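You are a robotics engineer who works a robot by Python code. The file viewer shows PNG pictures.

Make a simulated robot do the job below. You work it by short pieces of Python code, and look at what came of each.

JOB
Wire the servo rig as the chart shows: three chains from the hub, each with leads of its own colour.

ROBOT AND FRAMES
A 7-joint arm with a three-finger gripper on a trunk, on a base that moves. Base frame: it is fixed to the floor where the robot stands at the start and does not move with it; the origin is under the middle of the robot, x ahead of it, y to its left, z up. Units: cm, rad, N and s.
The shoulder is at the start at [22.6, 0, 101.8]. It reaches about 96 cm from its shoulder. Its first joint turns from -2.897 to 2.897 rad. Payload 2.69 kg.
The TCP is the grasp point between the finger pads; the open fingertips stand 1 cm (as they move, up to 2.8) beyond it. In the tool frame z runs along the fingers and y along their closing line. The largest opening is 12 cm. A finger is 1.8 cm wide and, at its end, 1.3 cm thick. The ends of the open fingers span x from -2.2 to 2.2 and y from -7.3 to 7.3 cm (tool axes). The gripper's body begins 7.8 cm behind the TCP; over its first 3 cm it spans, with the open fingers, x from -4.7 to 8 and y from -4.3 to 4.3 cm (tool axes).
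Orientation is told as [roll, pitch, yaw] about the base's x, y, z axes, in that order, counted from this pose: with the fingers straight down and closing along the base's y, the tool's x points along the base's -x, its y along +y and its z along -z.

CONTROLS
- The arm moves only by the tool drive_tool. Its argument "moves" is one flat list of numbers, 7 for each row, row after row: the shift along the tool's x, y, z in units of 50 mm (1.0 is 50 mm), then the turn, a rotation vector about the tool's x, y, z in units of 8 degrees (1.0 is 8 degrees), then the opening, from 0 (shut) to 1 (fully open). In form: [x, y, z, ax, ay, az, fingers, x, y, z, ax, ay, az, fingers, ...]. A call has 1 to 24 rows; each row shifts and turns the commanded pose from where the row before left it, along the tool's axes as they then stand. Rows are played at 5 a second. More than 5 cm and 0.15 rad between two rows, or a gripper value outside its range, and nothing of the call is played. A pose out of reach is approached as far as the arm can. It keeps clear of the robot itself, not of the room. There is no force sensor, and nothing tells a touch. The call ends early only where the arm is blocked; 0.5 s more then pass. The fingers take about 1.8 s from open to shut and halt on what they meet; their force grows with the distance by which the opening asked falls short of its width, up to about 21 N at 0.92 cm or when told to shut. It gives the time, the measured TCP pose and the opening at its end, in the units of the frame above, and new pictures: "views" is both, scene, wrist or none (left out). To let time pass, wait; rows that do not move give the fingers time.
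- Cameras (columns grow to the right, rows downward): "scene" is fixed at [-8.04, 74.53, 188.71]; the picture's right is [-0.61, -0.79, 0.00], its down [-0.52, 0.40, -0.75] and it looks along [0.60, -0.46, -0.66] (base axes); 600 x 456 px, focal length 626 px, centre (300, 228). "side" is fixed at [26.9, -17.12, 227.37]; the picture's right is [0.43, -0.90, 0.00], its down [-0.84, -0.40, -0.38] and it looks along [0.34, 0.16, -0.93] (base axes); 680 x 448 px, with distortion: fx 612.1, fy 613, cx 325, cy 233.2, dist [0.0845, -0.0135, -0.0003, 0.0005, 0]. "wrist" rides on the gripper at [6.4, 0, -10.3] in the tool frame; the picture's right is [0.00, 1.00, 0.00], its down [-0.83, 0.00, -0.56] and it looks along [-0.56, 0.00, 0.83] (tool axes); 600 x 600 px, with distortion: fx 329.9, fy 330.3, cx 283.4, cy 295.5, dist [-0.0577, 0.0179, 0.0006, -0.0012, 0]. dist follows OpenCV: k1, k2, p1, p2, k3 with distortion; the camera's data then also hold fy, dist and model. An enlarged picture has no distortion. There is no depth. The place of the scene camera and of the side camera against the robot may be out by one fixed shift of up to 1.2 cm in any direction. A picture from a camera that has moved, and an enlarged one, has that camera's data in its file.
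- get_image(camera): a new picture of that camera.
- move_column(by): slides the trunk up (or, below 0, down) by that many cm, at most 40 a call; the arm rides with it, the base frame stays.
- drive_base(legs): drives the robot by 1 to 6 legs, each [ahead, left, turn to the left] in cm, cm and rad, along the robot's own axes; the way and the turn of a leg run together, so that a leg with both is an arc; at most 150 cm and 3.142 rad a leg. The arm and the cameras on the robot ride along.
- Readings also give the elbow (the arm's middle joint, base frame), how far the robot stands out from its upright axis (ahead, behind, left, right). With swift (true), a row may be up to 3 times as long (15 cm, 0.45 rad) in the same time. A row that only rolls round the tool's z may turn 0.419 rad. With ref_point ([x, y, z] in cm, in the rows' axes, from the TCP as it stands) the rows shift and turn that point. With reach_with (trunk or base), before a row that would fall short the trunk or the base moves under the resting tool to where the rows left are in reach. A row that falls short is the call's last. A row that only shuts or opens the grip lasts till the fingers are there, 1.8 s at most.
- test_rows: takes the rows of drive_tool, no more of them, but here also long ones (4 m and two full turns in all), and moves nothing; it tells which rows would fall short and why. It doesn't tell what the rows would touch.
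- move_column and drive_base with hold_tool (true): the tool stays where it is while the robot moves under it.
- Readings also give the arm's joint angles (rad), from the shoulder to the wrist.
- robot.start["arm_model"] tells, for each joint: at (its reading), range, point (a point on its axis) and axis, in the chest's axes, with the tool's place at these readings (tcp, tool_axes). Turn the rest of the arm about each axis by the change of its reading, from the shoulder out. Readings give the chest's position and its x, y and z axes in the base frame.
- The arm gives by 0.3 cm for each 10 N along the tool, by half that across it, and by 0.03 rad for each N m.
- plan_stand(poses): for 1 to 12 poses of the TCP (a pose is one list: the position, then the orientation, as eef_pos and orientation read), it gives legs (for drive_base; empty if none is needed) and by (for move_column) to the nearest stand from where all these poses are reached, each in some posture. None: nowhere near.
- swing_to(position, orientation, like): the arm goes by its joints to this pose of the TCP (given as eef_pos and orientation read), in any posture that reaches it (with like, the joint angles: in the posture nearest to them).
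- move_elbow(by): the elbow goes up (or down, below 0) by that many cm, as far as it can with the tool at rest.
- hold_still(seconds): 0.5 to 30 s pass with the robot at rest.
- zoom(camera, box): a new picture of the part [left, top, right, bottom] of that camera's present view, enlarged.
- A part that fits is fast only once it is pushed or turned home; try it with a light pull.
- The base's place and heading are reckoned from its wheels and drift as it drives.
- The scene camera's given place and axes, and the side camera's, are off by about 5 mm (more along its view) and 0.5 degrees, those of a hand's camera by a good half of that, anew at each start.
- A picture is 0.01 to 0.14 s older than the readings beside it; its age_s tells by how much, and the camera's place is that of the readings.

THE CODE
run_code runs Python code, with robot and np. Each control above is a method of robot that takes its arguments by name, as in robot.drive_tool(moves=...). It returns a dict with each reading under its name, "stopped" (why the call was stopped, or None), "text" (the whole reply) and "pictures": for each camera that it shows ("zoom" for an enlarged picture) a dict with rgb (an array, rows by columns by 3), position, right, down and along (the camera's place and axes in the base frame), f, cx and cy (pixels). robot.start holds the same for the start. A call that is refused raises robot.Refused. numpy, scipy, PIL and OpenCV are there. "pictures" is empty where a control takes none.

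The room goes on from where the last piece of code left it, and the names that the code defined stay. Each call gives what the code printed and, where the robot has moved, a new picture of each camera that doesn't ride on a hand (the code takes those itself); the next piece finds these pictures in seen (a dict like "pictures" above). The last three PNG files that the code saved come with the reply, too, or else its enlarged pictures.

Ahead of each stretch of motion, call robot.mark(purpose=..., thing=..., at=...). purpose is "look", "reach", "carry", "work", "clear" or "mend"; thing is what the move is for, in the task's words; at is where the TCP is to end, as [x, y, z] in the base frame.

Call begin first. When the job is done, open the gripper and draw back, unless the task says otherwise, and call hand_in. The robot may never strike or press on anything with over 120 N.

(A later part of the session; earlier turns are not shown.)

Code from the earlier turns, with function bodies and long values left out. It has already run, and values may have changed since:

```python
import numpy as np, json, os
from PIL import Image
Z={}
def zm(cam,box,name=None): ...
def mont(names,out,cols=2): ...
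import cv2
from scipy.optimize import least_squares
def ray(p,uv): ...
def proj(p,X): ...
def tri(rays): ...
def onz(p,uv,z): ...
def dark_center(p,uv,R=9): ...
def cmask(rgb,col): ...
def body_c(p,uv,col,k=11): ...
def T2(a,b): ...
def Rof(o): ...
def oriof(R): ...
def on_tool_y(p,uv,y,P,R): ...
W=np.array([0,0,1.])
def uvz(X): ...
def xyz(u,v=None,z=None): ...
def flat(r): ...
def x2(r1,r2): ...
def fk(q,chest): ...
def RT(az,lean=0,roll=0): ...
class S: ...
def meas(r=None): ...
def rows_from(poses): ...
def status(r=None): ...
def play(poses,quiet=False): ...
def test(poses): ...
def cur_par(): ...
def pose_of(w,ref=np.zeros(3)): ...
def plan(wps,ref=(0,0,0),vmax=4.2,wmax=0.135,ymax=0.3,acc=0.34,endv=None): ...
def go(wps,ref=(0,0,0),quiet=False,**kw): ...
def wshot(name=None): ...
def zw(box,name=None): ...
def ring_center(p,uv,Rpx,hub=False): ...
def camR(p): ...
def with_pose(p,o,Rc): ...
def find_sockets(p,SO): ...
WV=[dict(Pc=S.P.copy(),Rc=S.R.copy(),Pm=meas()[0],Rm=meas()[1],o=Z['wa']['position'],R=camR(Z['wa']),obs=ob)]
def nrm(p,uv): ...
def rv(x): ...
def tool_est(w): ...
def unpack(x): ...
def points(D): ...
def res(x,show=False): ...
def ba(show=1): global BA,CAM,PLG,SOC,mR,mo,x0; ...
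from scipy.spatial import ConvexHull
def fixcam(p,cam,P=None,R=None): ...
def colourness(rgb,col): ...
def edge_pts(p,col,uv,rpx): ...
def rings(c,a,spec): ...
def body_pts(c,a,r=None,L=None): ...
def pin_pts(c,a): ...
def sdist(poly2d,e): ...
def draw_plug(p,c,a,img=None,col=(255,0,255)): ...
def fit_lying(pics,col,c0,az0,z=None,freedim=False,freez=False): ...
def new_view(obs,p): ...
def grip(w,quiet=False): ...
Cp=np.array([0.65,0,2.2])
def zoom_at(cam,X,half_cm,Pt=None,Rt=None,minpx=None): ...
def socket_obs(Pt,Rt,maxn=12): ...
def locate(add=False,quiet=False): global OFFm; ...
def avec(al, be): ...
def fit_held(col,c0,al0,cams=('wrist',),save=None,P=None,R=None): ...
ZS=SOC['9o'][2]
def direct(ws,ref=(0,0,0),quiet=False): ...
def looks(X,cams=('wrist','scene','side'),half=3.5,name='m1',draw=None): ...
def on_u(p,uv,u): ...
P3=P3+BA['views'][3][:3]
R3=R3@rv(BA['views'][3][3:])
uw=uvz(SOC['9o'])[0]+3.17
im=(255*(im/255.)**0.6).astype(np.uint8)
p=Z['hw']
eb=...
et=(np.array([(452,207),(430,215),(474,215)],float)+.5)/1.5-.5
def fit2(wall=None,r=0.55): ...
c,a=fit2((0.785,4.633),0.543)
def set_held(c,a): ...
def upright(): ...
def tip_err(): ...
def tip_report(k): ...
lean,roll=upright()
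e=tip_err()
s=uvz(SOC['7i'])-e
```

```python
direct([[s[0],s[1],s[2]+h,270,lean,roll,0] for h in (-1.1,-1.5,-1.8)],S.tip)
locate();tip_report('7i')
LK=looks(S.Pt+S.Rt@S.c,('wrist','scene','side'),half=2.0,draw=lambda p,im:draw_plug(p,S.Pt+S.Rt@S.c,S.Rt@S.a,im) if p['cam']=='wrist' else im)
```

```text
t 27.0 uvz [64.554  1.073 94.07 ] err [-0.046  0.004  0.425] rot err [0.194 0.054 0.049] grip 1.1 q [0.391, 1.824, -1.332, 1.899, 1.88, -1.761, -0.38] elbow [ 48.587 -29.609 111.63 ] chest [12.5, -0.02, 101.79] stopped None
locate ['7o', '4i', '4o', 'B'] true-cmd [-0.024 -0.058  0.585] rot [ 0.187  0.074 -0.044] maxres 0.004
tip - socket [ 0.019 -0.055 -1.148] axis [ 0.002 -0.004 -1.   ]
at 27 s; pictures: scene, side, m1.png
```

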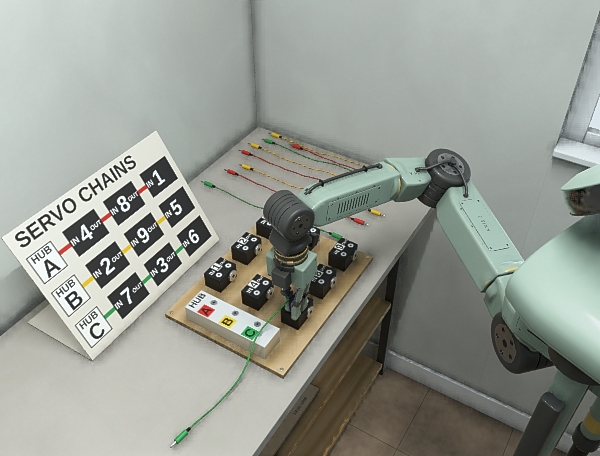

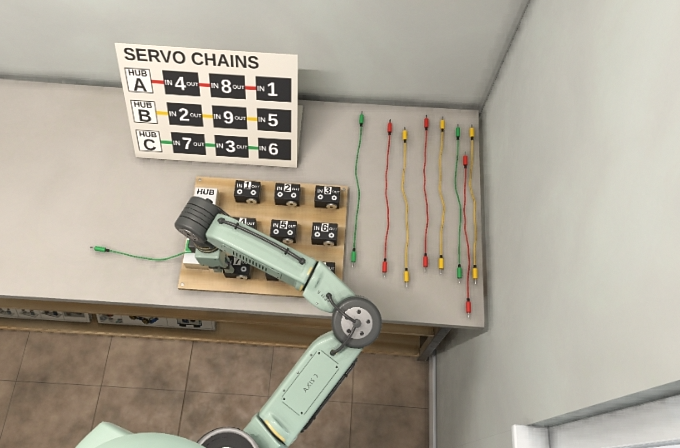

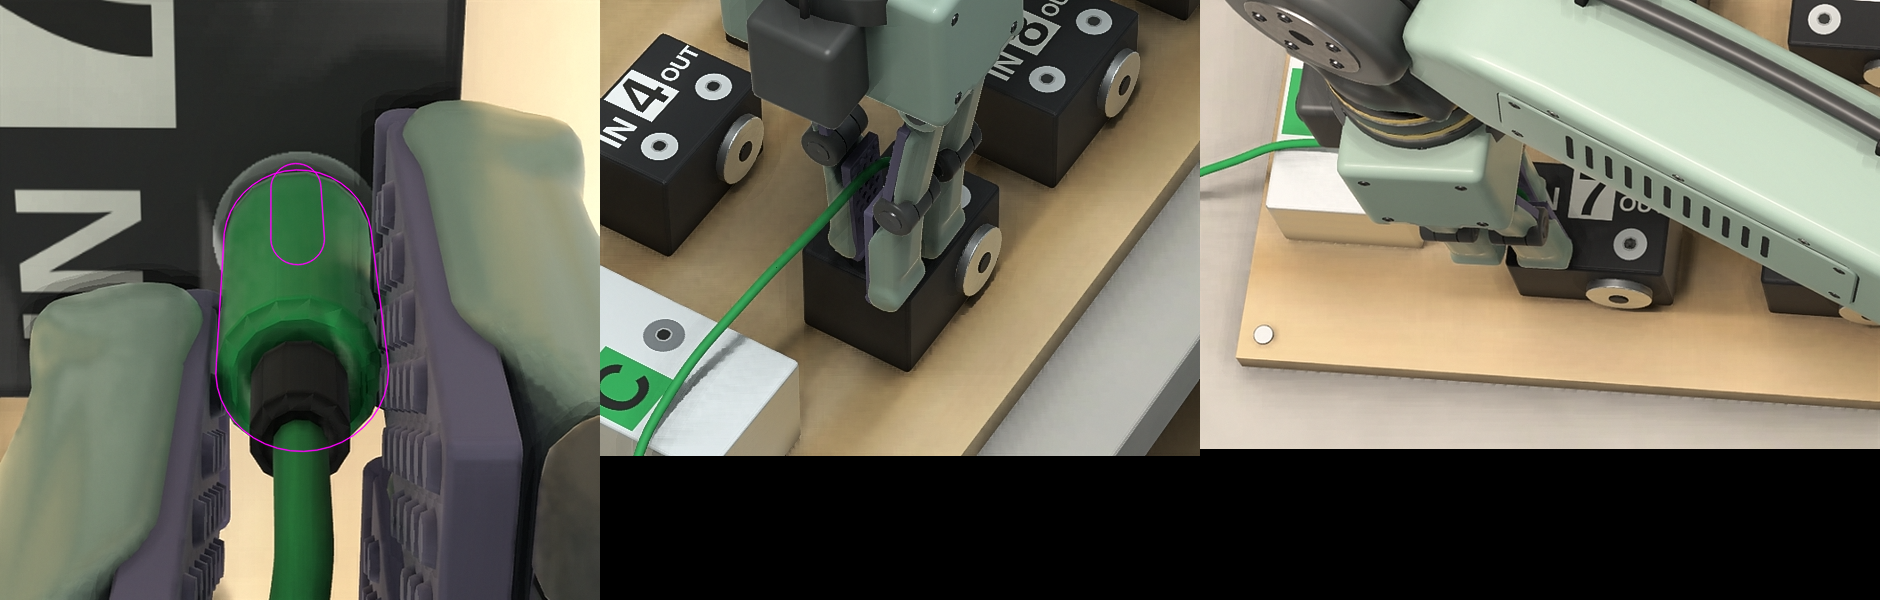

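```python
z_before=S.Pt[2]
direct([[s[0],s[1],s[2]+h,270,lean,roll,0] for h in (-2.1,)],S.tip)
locate();tip_report('7i');print('hand moved',S.Pt[2]-z_before)
LK=looks(S.Pt+S.Rt@S.c,('wrist',),half=2.0,draw=lambda p,im:draw_plug(p,S.Pt+S.Rt@S.c,S.Rt@S.a,im) if p['cam']=='wrist' else im)
```

```text
t 27.7 uvz [64.565  1.101 93.85 ] err [-0.035  0.032  0.505] rot err [ 0.197  0.341 -0.005] grip 1.1 q [0.389, 1.82, -1.337, 1.899, 1.874, -1.759, -0.379] elbow [ 48.566 -29.301 111.39 ] chest [12.49, -0.09, 101.67] stopped None
locate ['7o', '4i', '4o', 'B'] true-cmd [-0.012 -0.028  0.592] rot [ 0.16   0.22  -0.011] maxres 0.006
tip - socket [ 0.028 -0.039 -1.439] axis [ 0.001 -0.006 -1.   ]
hand moved -0.29326753077644696
at 28 s; pictures: scene, side, m1.png
```

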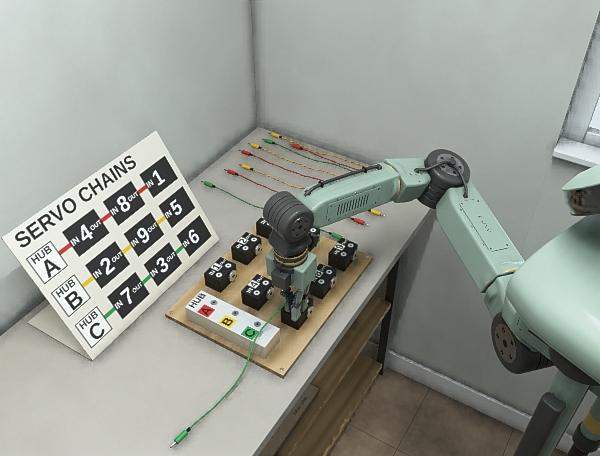

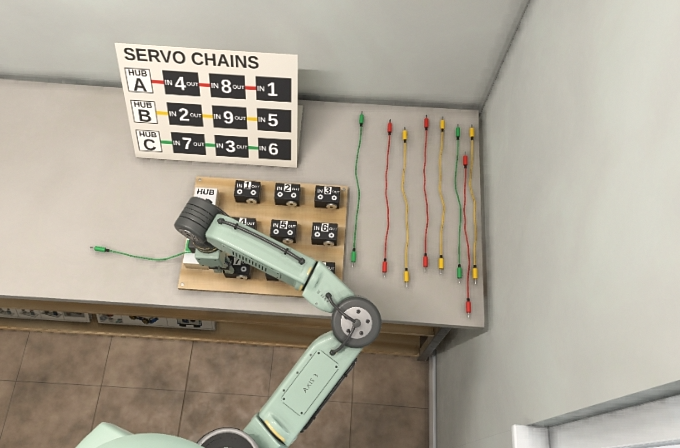

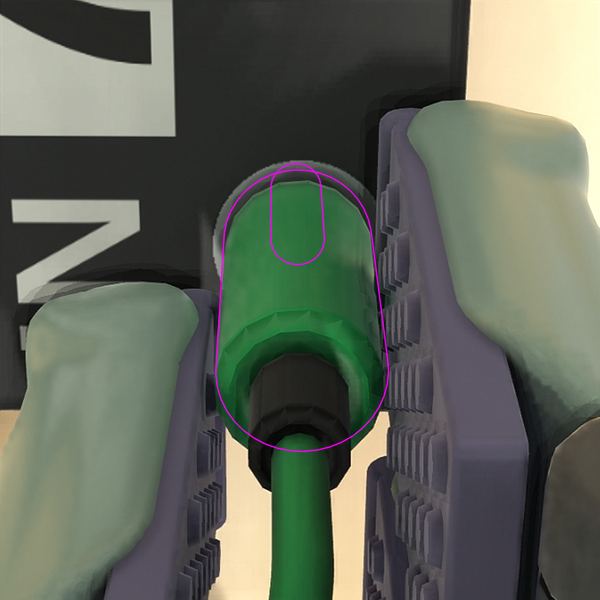

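```python
z_before=S.Pt[2]
direct([[s[0],s[1],s[2]+h,270,lean,roll,0] for h in (-1.6,-1.28)],S.tip)
locate();tip_report('7i');print('hand moved',S.Pt[2]-z_before)
LK=looks(S.Pt+S.Rt@S.c,('wrist',),half=2.0,draw=lambda p,im:draw_plug(p,S.Pt+S.Rt@S.c,S.Rt@S.a,im) if p['cam']=='wrist' else im)
```

```text
t 28.2 uvz [64.58   1.085 93.85 ] err [-0.02   0.015 -0.315] rot err [-0.035  0.111  0.05 ] grip 1.1 q [0.389, 1.82, -1.333, 1.899, 1.878, -1.763, -0.379] elbow [ 48.566 -29.301 111.39 ] chest [12.65, 0.0, 101.68] stopped None
locate ['7o', '4i', '4o', 'B'] true-cmd [ 0.003 -0.033 -0.236] rot [-0.086  0.151 -0.005] maxres 0.003
tip - socket [ 0.02  -0.038 -1.447] axis [-0.003 -0.005 -1.   ]
hand moved -0.0073650427680860275
at 28 s; pictures: scene, side, m1.png
```

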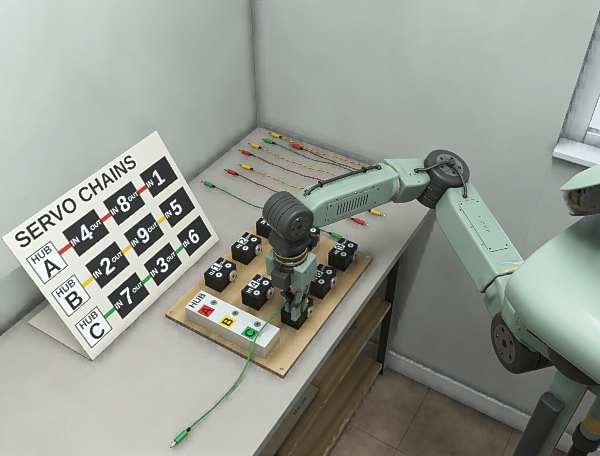

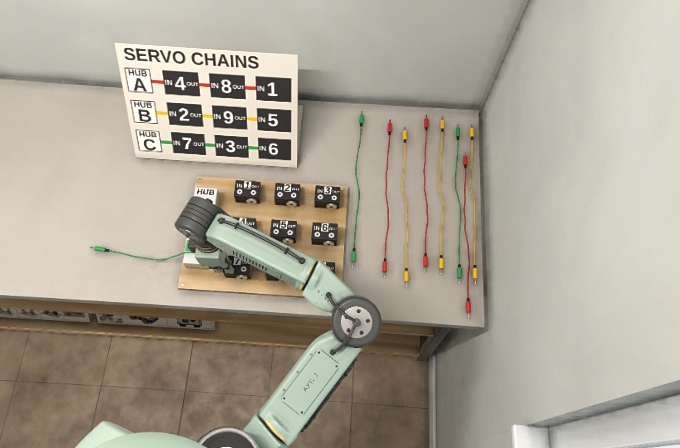

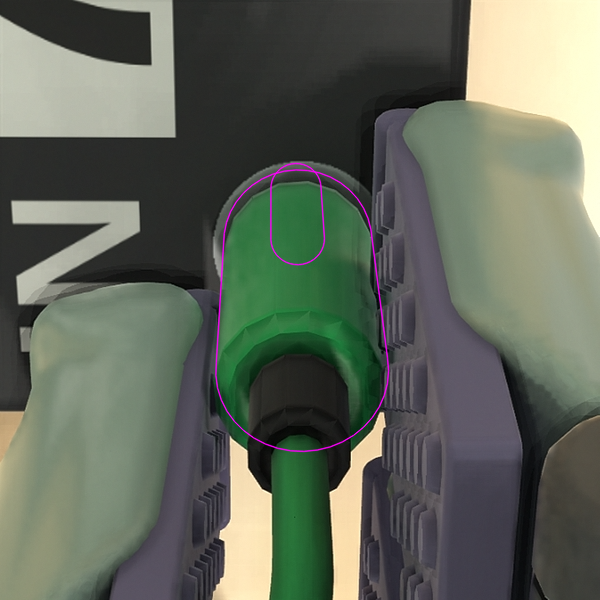

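```python
robot.mark(purpose='clear',thing='green lead in servo 7 IN',at=list(SOC['7i']+[0,0,13]))
grip(2.2,True)
w=S.par.copy()
go([[w[0],w[1],w[2]+5,270,0,0,2.2],[w[0]+1,w[1]+3,w[2]+10,260,0,0,2.2]])
locate()
def seat(k,col,cams=('scene','side','wrist'),save=None,quiet=False):
    """height of the plug's shoulder above socket k"""
    X=SOC[k]+[0,0,1.3];out={};ims=[]
    for cam in cams:
        p=zoom_at(cam,X,2.5,S.Pt,S.Rt)
        if p is None: continue
        p=fixcam(p,cam,S.Pt,S.Rt);dz=(X-p['position'])@p['along']
        e=edge_pts(p,col,proj(p,X),0.55*p['f']/dz)
        if len(e)>10:
            def f(x):
                d=sdist(proj(p,body_pts(X+[0,0,x[0]],-W)),e)*dz/p['f'];return np.where(d>0,2*d,d)
            x=[0.]
            for fs in (0.1,0.03): x=least_squares(f,x,loss='cauchy',f_scale=fs).x
            out[cam]=(round(float(x[0]),2),round(float(np.median(np.abs(f(x)))),3))
        ims.append(draw_plug(p,X,-W))
    if not quiet: print('seat',k,out)
    if save:
        H=max(i.shape[0] for i in ims)
        Image.fromarray(np.concatenate([np.pad(i,((0,H-i.shape[0]),(0,0),(0,0))) for i in ims],1)).save(save+'.png')
    return out
seat('7i','g',save='m1')
```

```text
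rows 5
t 30.4 uvz [ 65.68    4.165 103.99 ] err [ 0.08   0.096 -0.175] rot err [-0.229 -0.057 -0.19 ] grip 2.16 q [0.309, 1.967, -1.229, 1.698, 2.026, -1.833, -0.246] elbow [ 48.935 -26.089 116.63 ] chest [12.65, -0.17, 101.8] stopped None
locate ['7o', '4i', '4o', 'B', 'A', '1i'] true-cmd [-0.017 -0.024 -0.108] rot [-0.124  0.023 -0.231] maxres 0.004
seat 7i {'scene': (0.01, 0.062), 'side': (0.22, 0.024), 'wrist': (0.56, 0.053)}
at 30 s; pictures: scene, side, m1.png
```

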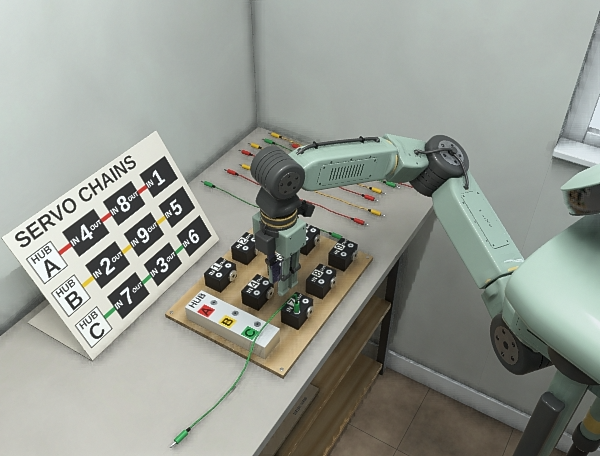

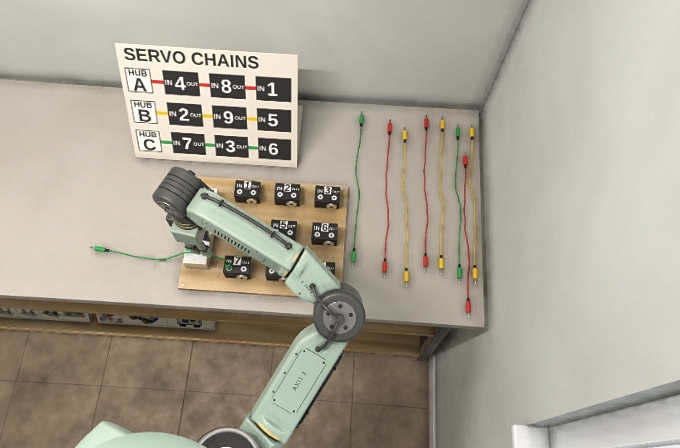

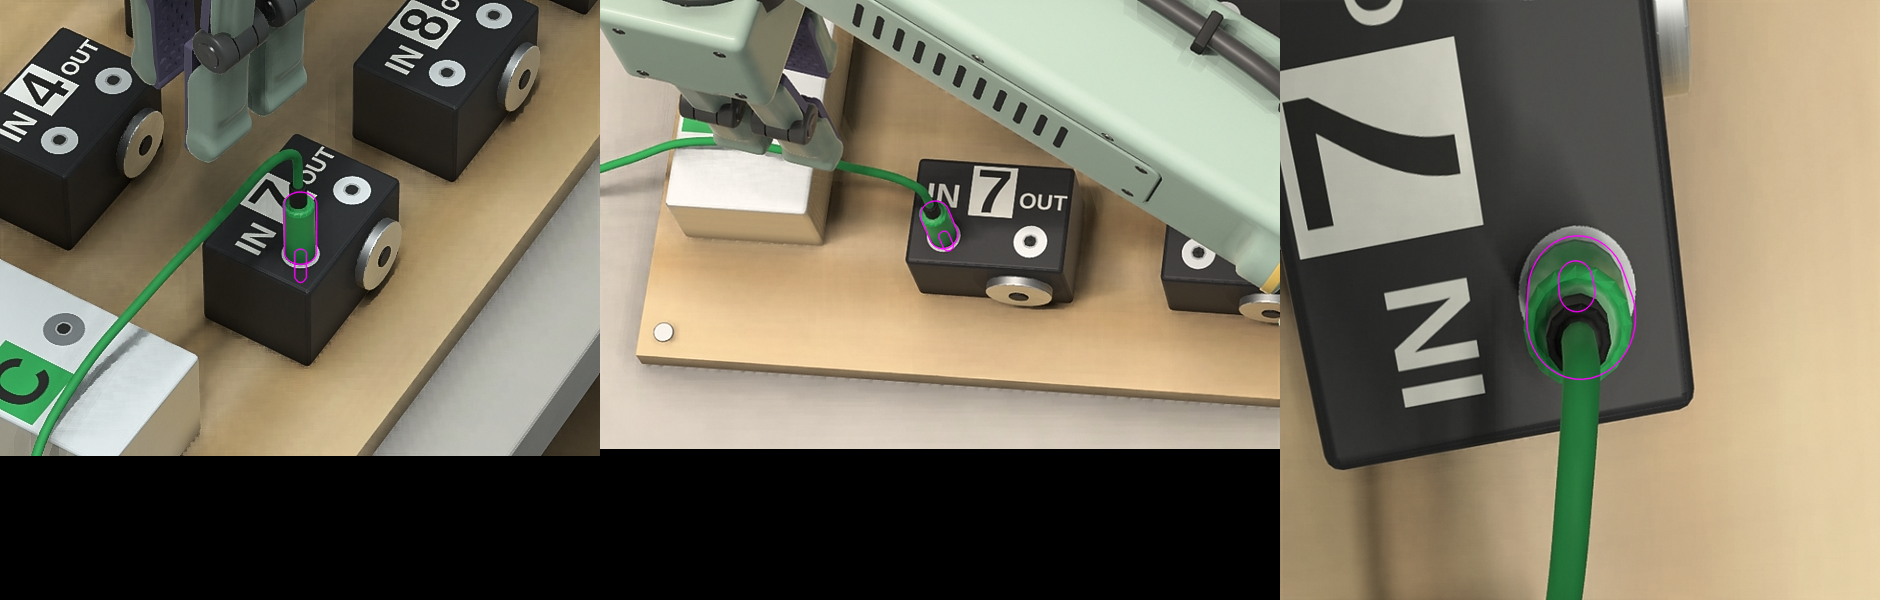

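```python
def crop(p,X,half,k=6,draw=None):
    uv=proj(p,X);im=cv2.resize(p['rgb'],None,fx=k,fy=k,interpolation=cv2.INTER_CUBIC)
    q=dict(p);q['f']=p['f']*k;q['cx']=(p['cx']+.5)*k-.5;q['cy']=(p['cy']+.5)*k-.5;q['rgb']=im
    if draw: im=draw(q,im)
    c=proj(q,X).astype(int);h=int(half*q['f']/((X-p['position'])@p['along']))
    im=np.pad(im,((h,h),(h,h),(0,0)))
    return im[c[1]:c[1]+2*h,c[0]:c[0]+2*h]
X=SOC['7i']+[0,0,1.3]
p=fixcam(zoom_at('scene',X,2),'scene')
a1=crop(p,X,2.2,5);a2=crop(p,X,2.2,5,lambda q,im:draw_plug(q,X,-W,im))
Image.fromarray(np.concatenate([a1,a2],1)).save('a.png')
```

```text
at 30 s; pictures: a.png
```

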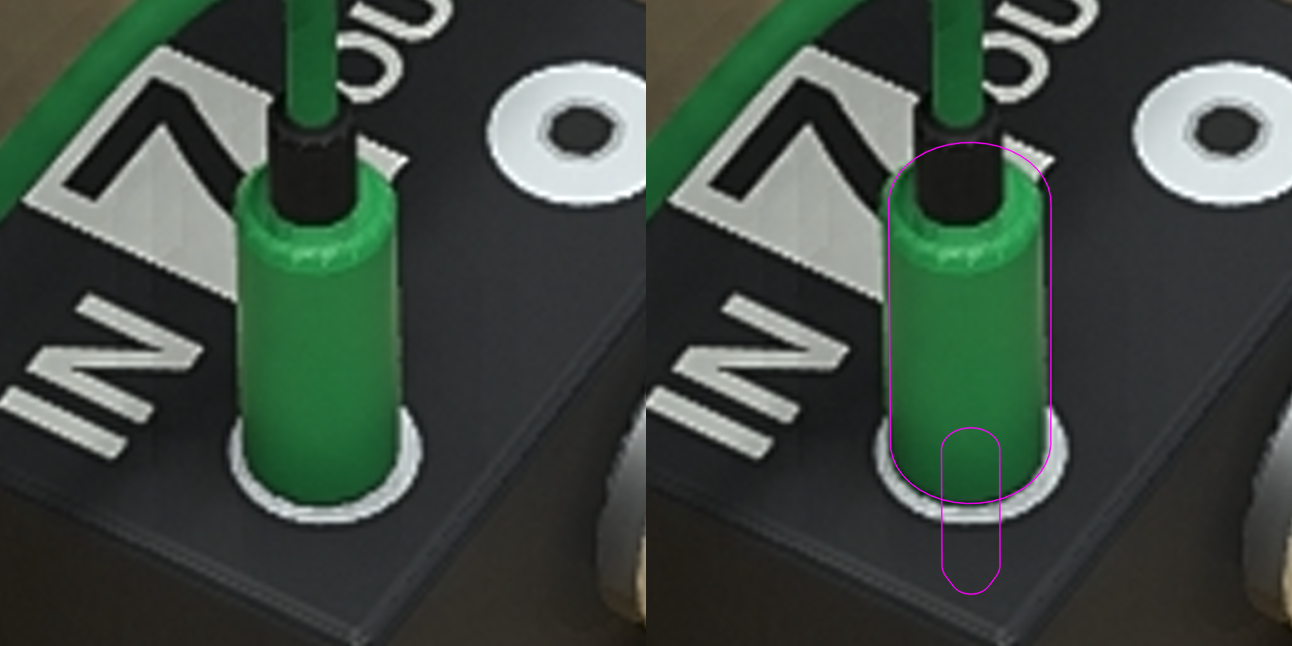

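```python
def lying(col,guess,az0,cams=('side','scene'),save=None,z=None,freez=False):
    pics=[]
    for cam in cams:
        p=zoom_at(cam,guess,3.5,S.Pt,S.Rt)
        if p is not None: pics.append(fixcam(p,cam,S.Pt,S.Rt))
    c,a,az=fit_lying(pics,col,guess,az0,z=z,freez=freez)
    if save:
        ims=[draw_plug(p,c,a) for p in pics];H=max(i.shape[0] for i in ims)
        Image.fromarray(np.concatenate([np.pad(i,((0,H-i.shape[0]),(0,0),(0,0))) for i in ims],1)).save(save+'.png')
    return c,az
def from_side(uv,z=85.55): return onz(fixcam(robot.start['pictures']['side'],'side'),uv,z)
def from_scene(uv,z=85.55): return onz(fixcam(robot.start['pictures']['scene'],'scene'),uv,z)
c2,az2=lying('g',from_side((100,248)),90,save='m1',freez=True)
def test_w(wl,ref=(0,0,0)):
    """test a chain of waypoints, split into steps of at most 60 degrees"""
    ref=np.array(ref,float);w0=S.par.copy();w0[:3]=uvz(S.P+S.R@ref);ws=[];idx=[]
    for j,w in enumerate(wl):
        w=np.array(w,float);n=max(1,int(np.ceil(abs(w[3]-w0[3])/60)))
        for k in range(1,n+1): ws.append(w0+(w-w0)*k/n);idx.append(j)
        w0=w
    return test([pose_of(w,ref) for w in ws])[:330],idx
cu=uvz(c2)
for az in (az2,az2+360):
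    print(az,test_w([[cu[0],cu[1],92,az,0,0,2],[cu[0],cu[1],85.55,az,0,0,2]],Cp))
print('hub front',test_w([[cu[0],cu[1],92,az2+360,0,0,2],[cu[0],cu[1],85.55,az2+360,0,0,2],[62.5,8.3,94,360,45,0,0],[62.5,8.3,91.5,360,45,0,0],[64.8,8.3,92.4,360,40,0,0],[64.8,8.3,92.4,360,0,0,0]],Cp))
print('hub right',test_w([[cu[0],cu[1],92,az2,0,0,2],[cu[0],cu[1],85.55,az2,0,0,2],[78,3,94,90,45,0,0],[78,5.3,92.4,90,40,0,0],[78,5.3,92.4,90,0,0,0]],Cp))
print('mirror',test_w([[cu[0],cu[1],92,az2+180,0,0,2],[cu[0],cu[1],85.55,az2+180,0,0,2],[78,3,94,270,-45,0,0],[78,5.3,92.4,270,-40,0,0],[78,5.3,92.4,270,0,0,0]],Cp*[-1,1,1]))
```

```text
plug [68.823 32.673 85.592] az 83.3 med res 0.016 
83.25091958502153 ('every row is in reach', [0, 0, 0, 1])
443.2509195850215 ('would fall short: row 4, 5 (row 4: joint 7 at its end (1 is at the shoulder); short by 2.4 cm and 0.262 rad; another posture of the arm reaches the last pose; with reach_with the robot looks for a place from which the rows are in reach)', [0, 0, 0, 0, 1])
hub front ('would fall short: row 4, 5, 6 (row 4: joint 7 at its end (1 is at the shoulder); short by 2.4 cm and 0.262 rad; another posture of the arm reaches the last pose; with reach_with the robot looks for a place from which the rows are in reach)', [0, 0, 0, 0, 1, 2, 2, 3, 4, 5])
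hub right ('every row is in reach', [0, 0, 0, 1, 2, 3, 4])
mirror ('every row is in reach', [0, 1, 2, 3, 4])
at 30 s; pictures: scene, side, m1.png
```

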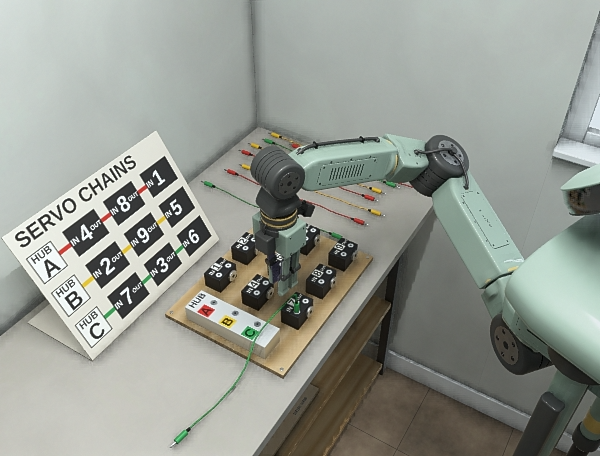

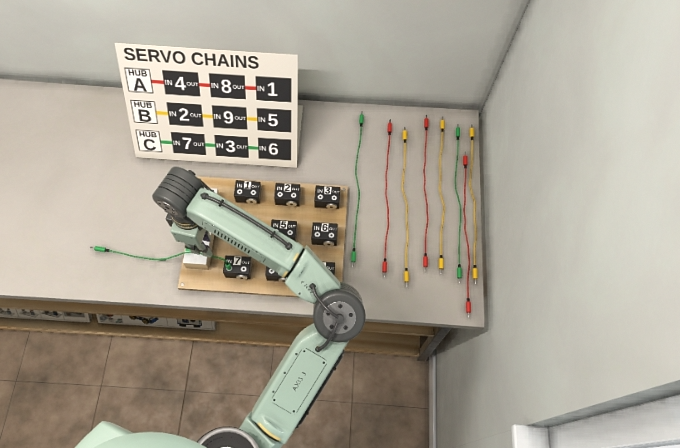

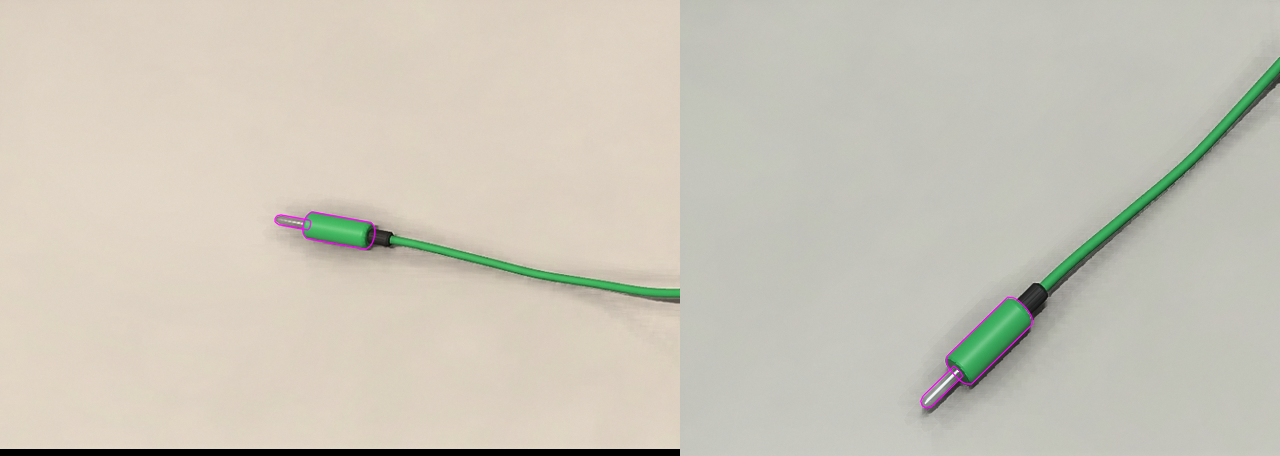

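```python
OFF=np.array([0,0,-0.08])
GR=np.array([1.08,0,2.17])    # where the body's centre is to lie in the tool frame
def hover_fit(col,c,az):
    locate()
    p=fixcam(zoom_at('wrist',c,3.5,S.Pt,S.Rt),'wrist',S.Pt,S.Rt)
    c1,a1,az1=fit_lying([p],col,c,az,z=85.554)
    Image.fromarray(draw_plug(p,c1,a1)).save('hv.png')
    print('wrist - fixed',uvz(c1-c),az1-az)
    return c1,az1
robot.mark(purpose='reach',thing='green lead, second plug',at=list(c2+[0,0,2.2]))
cu=uvz(c2)
wps=[[67,20,99,170,0,0,2.2],[cu[0],cu[1],89.0,az2,0,0,2.2]]
go(wps,GR,wmax=0.148)
c2,az2=hover_fit('g',c2,az2)
```

```text
rows 23
t 35.4 uvz [68.594 31.642 91.09 ] err [-0.101  0.042 -0.08 ] rot err [ 0.057 -0.286 -0.009] grip 2.16 q [-0.452, 1.901, -1.693, 1.206, 1.922, -1.583, 2.96] elbow [ 54.798  -1.837 113.43 ] chest [12.72, 0.03, 101.97] stopped None
locate [] true-cmd [ 0.    0.   -0.08] rot [0. 0. 0.] maxres None
plug [68.882 32.742 85.554] az 83.1 med res 0.015 
wrist - fixed [ 0.059  0.069 -0.038] -0.10854654011997411
at 35 s; pictures: scene, side, hv.png
```

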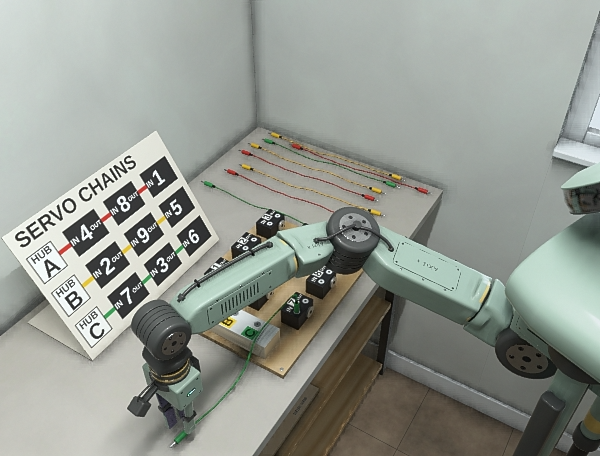

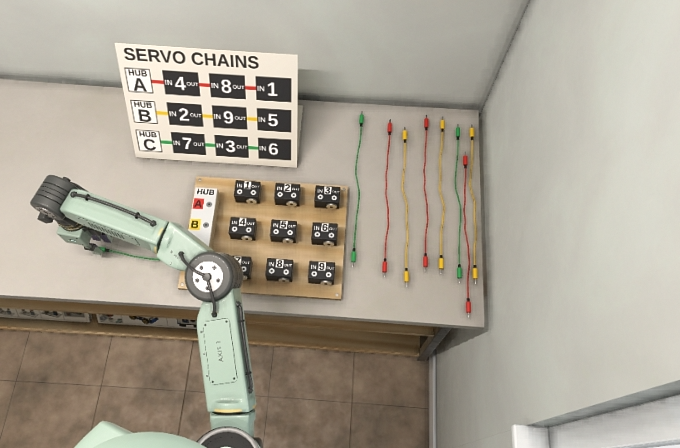

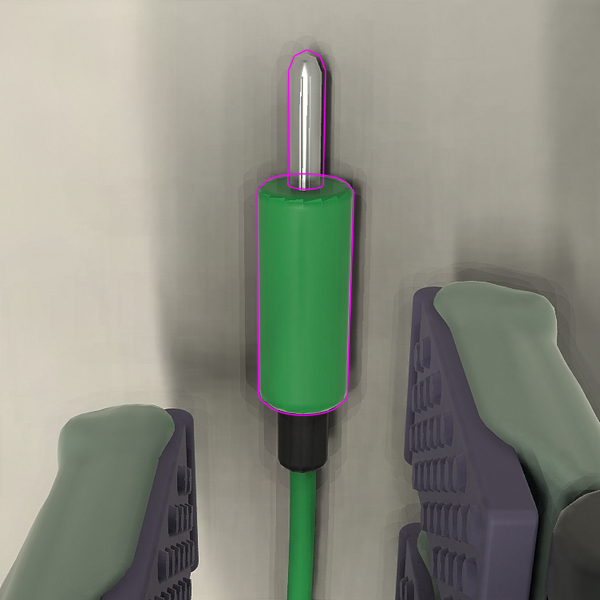

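```python
def pick_down(c,az,open_=2.2,lean=0,roll=0,dz=0.0):
    e=uvz(S.Pt-S.P);cu=uvz(c)-e
    go([[cu[0],cu[1],85.554-e[2]+dz,az,lean,roll,open_]],GR,quiet=True)
    grip(0)
def held_pic(name='hp'):
    S.Pt,S.Rt=S.P+OFF,S.R
    p=fixcam(zm('wrist',[215,150,355,290]),'wrist',S.Pt,S.Rt)
    Image.fromarray(draw_plug(p,S.Pt+S.Rt@GR,S.Rt@np.array([1.,0,0]))).save(name+'.png')
pick_down(c2,az2);held_pic()
```

```text
t 37.3 uvz [68.573 31.586 87.82 ] err [-0.18  -0.084  0.016] rot err [-0.057 -0.     0.111] grip 1.1 q [-0.442, 1.861, -1.723, 1.248, 1.894, -1.522, 2.981] elbow [ 55.256  -2.12  111.56 ] chest [12.51, 0.03, 102.03] stopped None
at 37 s; pictures: scene, side, hp.png
```

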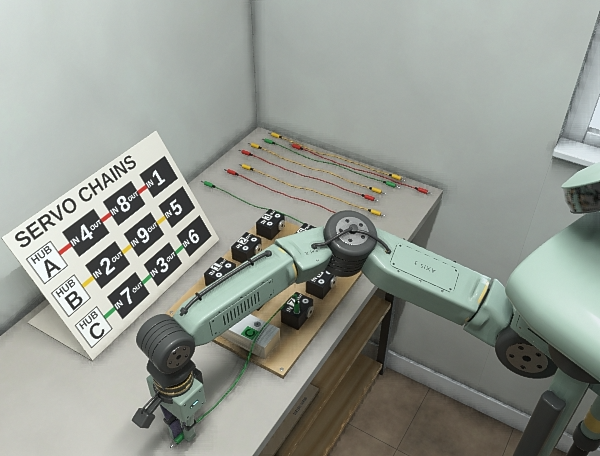

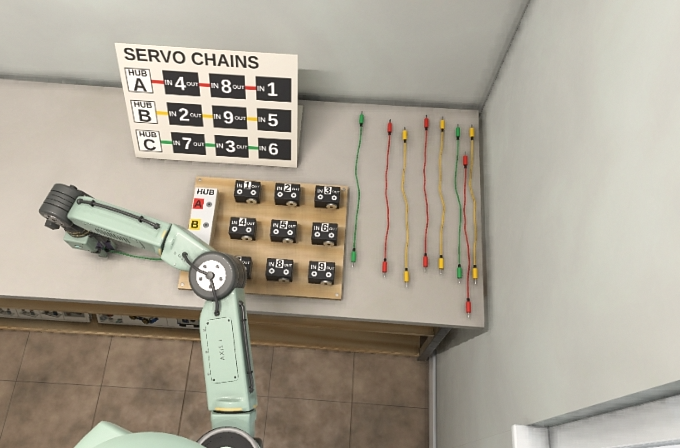

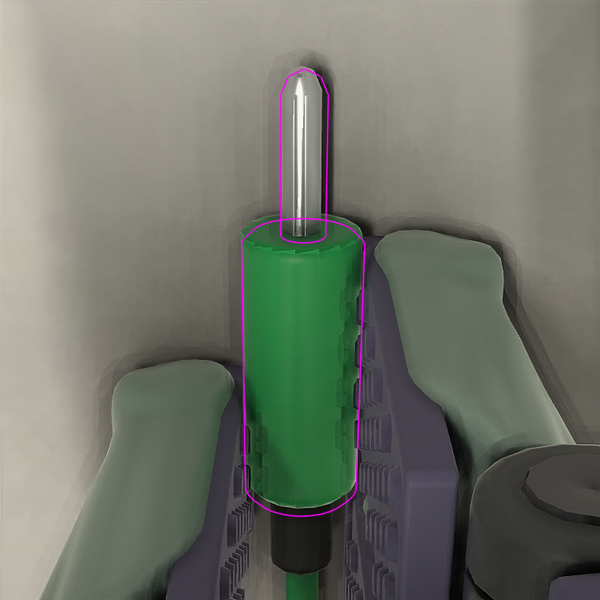

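```python
def dirv(az): return np.array([np.cos(np.radians(az)),np.sin(np.radians(az))])
def pivot_ws(edge,az,ztop,g=0.55,sgn=1):
    """edge: (u,v) on the wall's top edge; az: tool azimuth; sgn=-1 for the mirrored grip"""
    d=dirv(az)*sgn;e=np.array(edge,float);z0=ztop-0.69
    def w(dist,z,lean): return [*(e-d*dist),z,az,lean*sgn,0,0]
    above=w(g+2.55,ztop+4.2,45);start=w(g+2.5,z0+2.05,45)
    arc=[w(g+2.9*np.sin(np.radians(psi)),z0+2.9*np.cos(np.radians(psi)),lean) for psi,lean in [(45,45),(35,44),(25,42),(15,39),(6,35),(1,29)]]
    arc+=[w(g,z0+2.9,lean) for lean in (22,14.5,7,2,0)]
    return above,start,arc,w(g+0.25,ztop+4.0,0)
hubv=uvz(SOC['B'])[1]-1.55
above,start,arc,off=pivot_ws((77,hubv),90,ZS)
robot.mark(purpose='carry',thing='green lead, second plug to hub C',at=list(xyz(77,hubv-1,94)))
wps=[[69.5,31.5,89.5,az2,3,0,0],[75,22,100,88,20,0,0],[77,7,99.5,90,40,0,0],above]
print(test(plan(wps,Cp)[0]))
go(wps,Cp)
locate(add=True)
LK=looks(S.Pt+S.Rt@Cp,('wrist','scene','side'),half=12)
```

```text
every row is in reach
rows 12
t 40.2 uvz [77.068  3.436 96.27 ] err [ 0.068 -0.04  -0.156] rot err [ 0.092 -0.092 -0.136] grip 1.1 q [-0.344, 2.122, -2.159, 1.185, 1.827, -1.946, 2.428] elbow [ 52.868  -5.905 118.88 ] chest [12.64, -0.03, 101.83] stopped None
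locate ['4i', '4o', '7o', '8i', '8o', 'B', '1i', '1o', '2i', 'A', '9i', '9o'] true-cmd [ 0.164 -0.035 -0.119] rot [ 0.129 -0.057 -0.174] maxres 0.017
at 40 s; pictures: scene, side, m1.png
```

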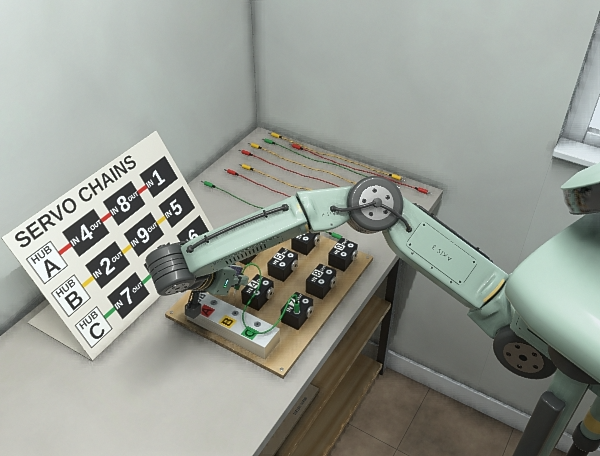

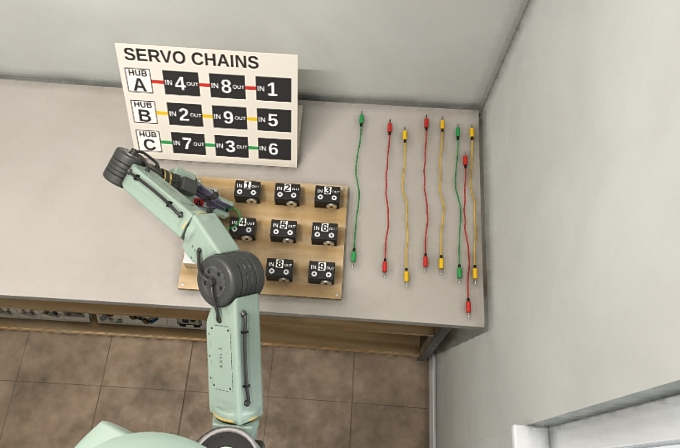

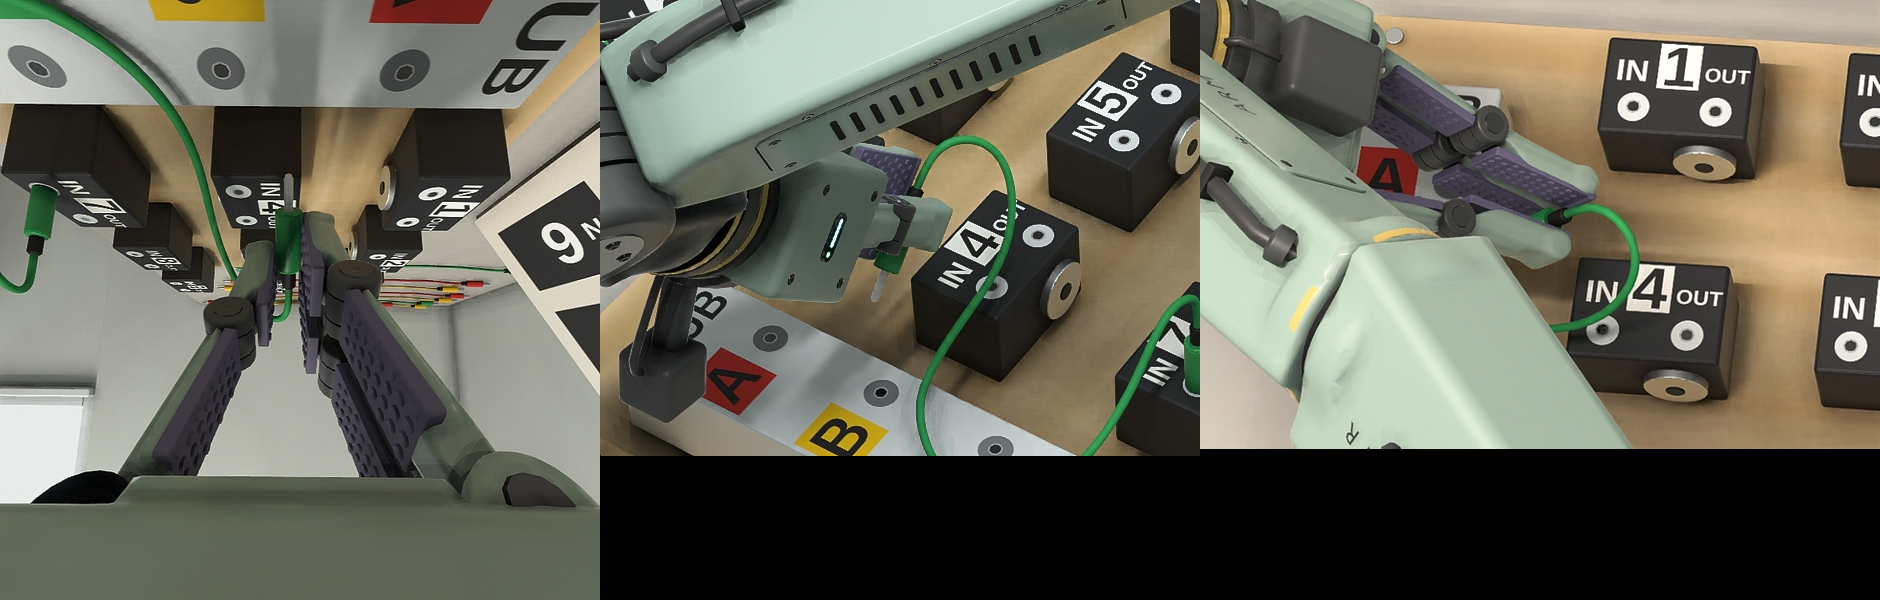

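```python
p=LK['wrist']
print([uvz(onz(p,uv,ZS))[1]-uvz(SOC['B'])[1] for uv in [(120,105),(280,107),(450,108)]])
hubv=np.mean([uvz(onz(p,uv,ZS))[1] for uv in [(120,105),(280,107),(450,108)]])
e=uvz(S.Pt-S.P)
above,start,arc,off=pivot_ws((77,hubv-e[1]),90,ZS-e[2])
robot.mark(purpose='work',thing='green lead, second plug: swing it upright in the fingers',at=list(xyz(77,hubv-1,94.6)))
mid=(np.array(above)+start)/2
ws=[mid,start]+arc
print(test([pose_of(np.array(w,float),Cp) for w in ws]))
direct(ws,Cp)
locate(add=True)
LK=looks(S.Pt+S.Rt@np.array([0.7,0,3.5]),('wrist','scene'),half=2.5)
```

```text
[np.float64(-1.4187841680735511), np.float64(-1.4361229434160947), np.float64(-1.4053693055927585)]
every row is in reach
t 43.2 uvz [76.792  4.474 94.75 ] err [-0.208  0.029  0.01 ] rot err [-0.115 -0.115 -0.022] grip 1.1 q [0.15, 1.958, -1.587, 1.41, 1.953, -1.616, 2.468] elbow [ 51.755 -21.656 115.34 ] chest [12.56, -0.01, 101.77] stopped None
locate ['B', 'C', '1i', '5i', '7o', '8i', '5o'] true-cmd [-0.126 -0.021  0.106] rot [-0.056 -0.036 -0.096] maxres 0.003
at 43 s; pictures: scene, side, m1.png
```

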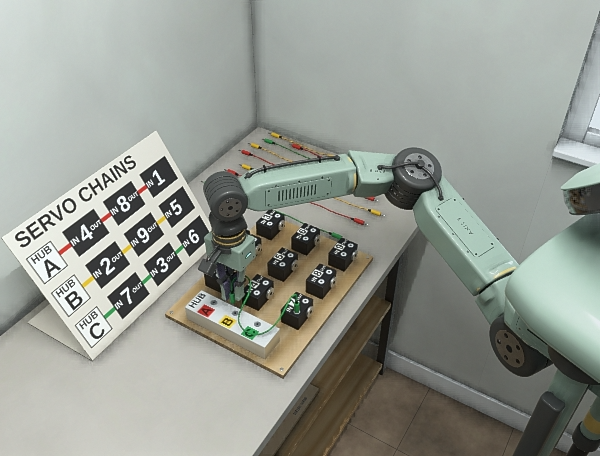

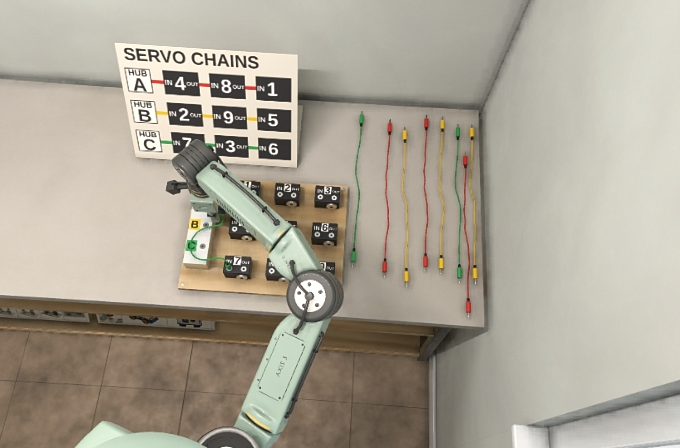

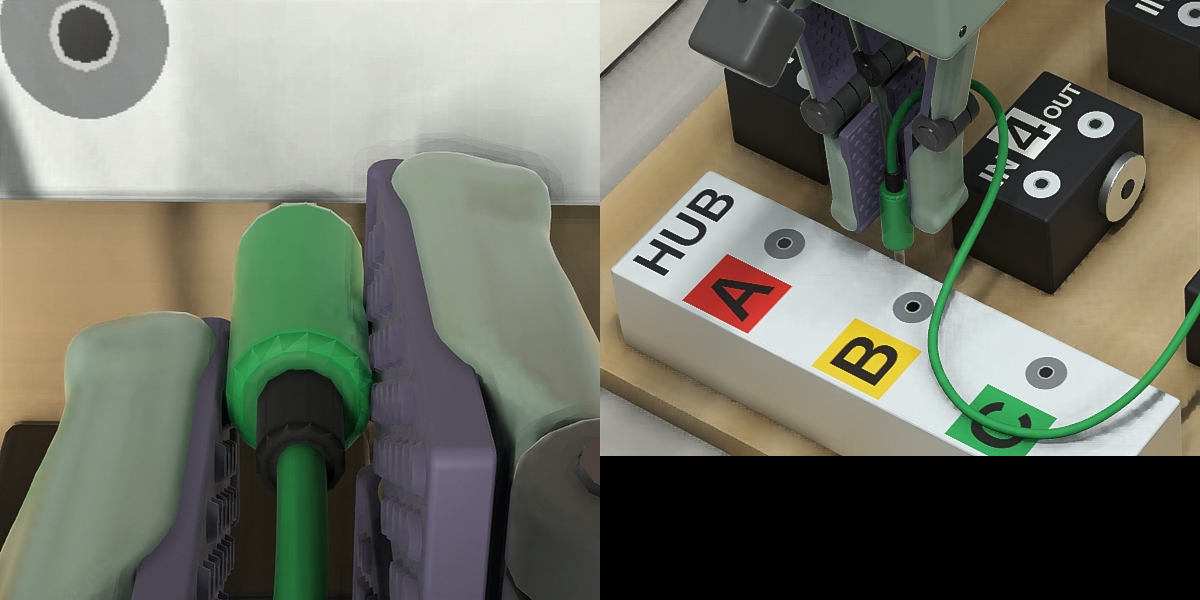

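```python
from scipy.ndimage import map_coordinates
def chroma(rgb,col):
    f=cv2.GaussianBlur(rgb.astype(np.float32),(0,0),0.9);r,g,b=f[...,0],f[...,1],f[...,2];s=r+g+b+40
    if col=='g': return (g-0.5*(r+b)-0.6*np.maximum(r-b,0))/s
    if col=='r': return (r-g-0.9*np.maximum(g-b,0))/s
    if col=='y': return (0.5*(r+g)-b-0.6*np.maximum(r-g-0.2*r,0))/s
THR={'g':0.06,'r':0.10,'y':0.24}
def model_edges(p,ch,col,c,a,rng,n=90):
    q=proj(p,body_pts(c,a));h=q[ConvexHull(q).vertices];h=np.r_[h,h[:1]]
    L=np.r_[0,np.cumsum(np.linalg.norm(np.diff(h,axis=0),axis=1))];t=np.linspace(0,L[-1],n,endpoint=False)
    at=lambda t:np.stack([np.interp(t%L[-1],L,h[:,0]),np.interp(t%L[-1],L,h[:,1])],1)
    pts=at(t);tg=at(t+2)-at(t-2);tg/=np.linalg.norm(tg,axis=1)[:,None];nr=np.stack([tg[:,1],-tg[:,0]],1)
    if ((pts-pts.mean(0))*nr).sum()<0: nr=-nr
    s=p['f']/((c-p['position'])@p['along']);R_=max(4,rng*s);d=np.arange(-R_-3,R_+3,0.5);out=[]
    for pt,n_ in zip(pts,nr):
        xy=pt+d[:,None]*n_;pr=map_coordinates(ch,[xy[:,1],xy[:,0]],order=1,mode='nearest')
        k=5;g=pr[:-2*k]-pr[2*k:];ok=(pr[:-2*k]>THR[col])&(pr[2*k:]<THR[col]*1.0+0.25*np.maximum(pr[:-2*k]-THR[col],0))
        g=np.where(ok,g,0);i=np.argmax(g)
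        if g[i]<0.035: continue
        seg=pr[i:i+2*k+1];lev=(seg[0]+seg[-1])/2;j=np.argmax(seg<lev);j=max(j,1)
        dd=d[i+j-1]+0.5*(seg[j-1]-lev)/(seg[j-1]-seg[j]+1e-9);out.append(pt+dd*n_)
    return np.array(out).reshape(-1,2)
RM=0.555
def fit_held(col,c0=(0.8,0,2.75),al0=88,cams=('wrist','scene','side'),save='fh',xwall=None,pics=None,quiet=False):
    P,R=S.Pt,S.Rt;c0=np.array(c0,float)
    if pics is None:
        pics=[]
        for cam in cams:
            p=zoom_at(cam,P+R@(c0+[0,0,0.5]),2.4,P,R)
            if p is not None: pics.append(fixcam(p,cam,P,R))
    chs=[chroma(p['rgb'],col) for p in pics];x=np.r_[c0,np.radians(al0),0];xi=x.copy()
    for rng,fs in ((0.35,0.08),(0.2,0.04),(0.1,0.02),(0.06,0.012)):
        c,a=P+R@x[:3],R@avec(x[3],x[4])
        E=[model_edges(p,ch,col,c,a,rng) for p,ch in zip(pics,chs)]
        def f(x):
            pts=body_pts(P+R@x[:3],R@avec(x[3],x[4]),RM);out=[]
            for p,e in zip(pics,E):
                if len(e)>=12: out.append(sdist(proj(p,pts),e)*((c-p['position'])@p['along'])/p['f']*(1 if p['cam']=='wrist' else 0.8))
            out.append((x-xi)*[0.03,0.03,0.03,0.03,0.1])
            if xwall: aa=avec(x[3],x[4]);out.append([0.5*(x[0]+aa[0]*(xwall[1]-x[2])/aa[2]-xwall[0])])
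            return np.concatenate(out)
        x=least_squares(f,x,loss='cauchy',f_scale=fs).x
    c=x[:3];a=avec(x[3],x[4])
    if not quiet: print('held c',c,'alpha,beta',np.degrees(x[3:]).round(1),'tip',c+a*2.7,'n',[len(e) for e in E],'med',np.median(np.abs(f(x))).round(3))
    if save:
        ims=[]
        for p,e in zip(pics,E):
            def dr(q,im,e=e,p=p):
                im=draw_plug(q,P+R@c,R@a,im);k=q['f']/p['f']
                for pt in e: cv2.circle(im,tuple(np.round((pt+.5)*k-.5).astype(int)),1,(255,255,0) if col!='y' else (0,0,255),-1)
                return im
            s=p['f']/((P+R@c-p['position'])@p['along']);im=crop(p,P+R@(c+a*0.5),2.2,max(1,100/s),dr)
            ims.append(cv2.resize(im,(440,440),interpolation=cv2.INTER_AREA))
        Image.fromarray(np.concatenate(ims,1)).save(save+'.png')
    S.pics=pics
    return c,a
c,a=fit_held('g',cams=('wrist','scene'))
fit_held('g',pics=S.pics[:1],save=None)
print('wall edge in tool',S.Rt.T@(xyz(77,hubv,ZS-0.6)-S.Pt))
```

```text
held c [ 0.828 -0.011  2.677] alpha,beta [88.4  0.5] tip [0.901 0.01  5.376] n [78, 82] med 0.033
held c [ 0.734 -0.008  2.912] alpha,beta [87.8  0.1] tip [ 0.836 -0.002  5.61 ] n [78] med 0.029
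wall edge in tool [1.189 0.123 5.234]
at 43 s; pictures: fh.png
```

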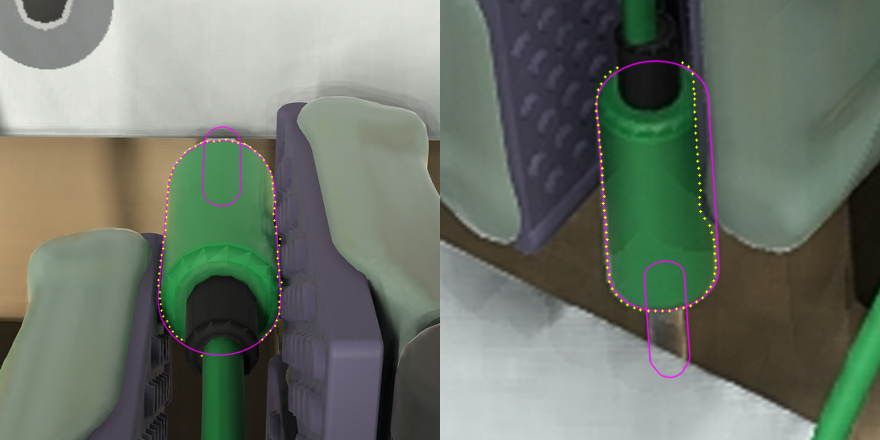

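```python
set_held(c,a)
def to_hover(k,az,via=(),h=0.6,lift=True):
    lean,roll=upright();s=uvz(SOC[k])-OFF
    t=uvz(S.P+S.R@S.tip);d=dirv(S.par[3])*np.sign(S.c[0])
    wps=[[t[0]-0.25*d[0],t[1]-0.25*d[1],ZS+0.7,S.par[3],S.par[4],S.par[5],0]] if lift else []
    wps+=[list(v)+[lean,roll,0] for v in via]+[[s[0],s[1],s[2]+h,az,lean,roll,0]]
    go(wps,S.tip);locate();tip_report(k)
def show_hover(k,cams=('wrist','scene')):
    def dr(p,im):
        im=draw_plug(p,S.Pt+S.Rt@S.c,S.Rt@S.a,im);cv2.drawMarker(im,tuple(np.round(proj(p,SOC[k])).astype(int)),(0,255,255),cv2.MARKER_CROSS,7);return im
    return looks(SOC[k]+[0,0,1.5],cams,half=3.5,draw=dr)
robot.mark(purpose='carry',thing='green lead, second plug to hub C',at=list(SOC['C']+[0,0,6]))
to_hover('C',90,via=[(74,9.5,ZS+3,90)])
LK=show_hover('C')
```

```text
rows 6
t 44.9 uvz [69.499  6.21  96.08 ] err [-0.084 -0.067 -0.197] rot err [ 0.174 -0.136 -0.064] grip 1.1 q [0.222, 1.972, -1.471, 1.653, 1.979, -1.658, 2.667] elbow [ 50.318 -23.525 116.52 ] chest [12.55, -0.01, 101.78] stopped None
locate ['A', '1i', '1o', '8o'] true-cmd [-0.069 -0.031 -0.009] rot [ 0.145 -0.132  0.01 ] maxres 0.004
tip - socket [-0.082 -0.044  0.669] axis [-0.003 -0.002 -1.   ]
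at 45 s; pictures: scene, side, m1.png
```

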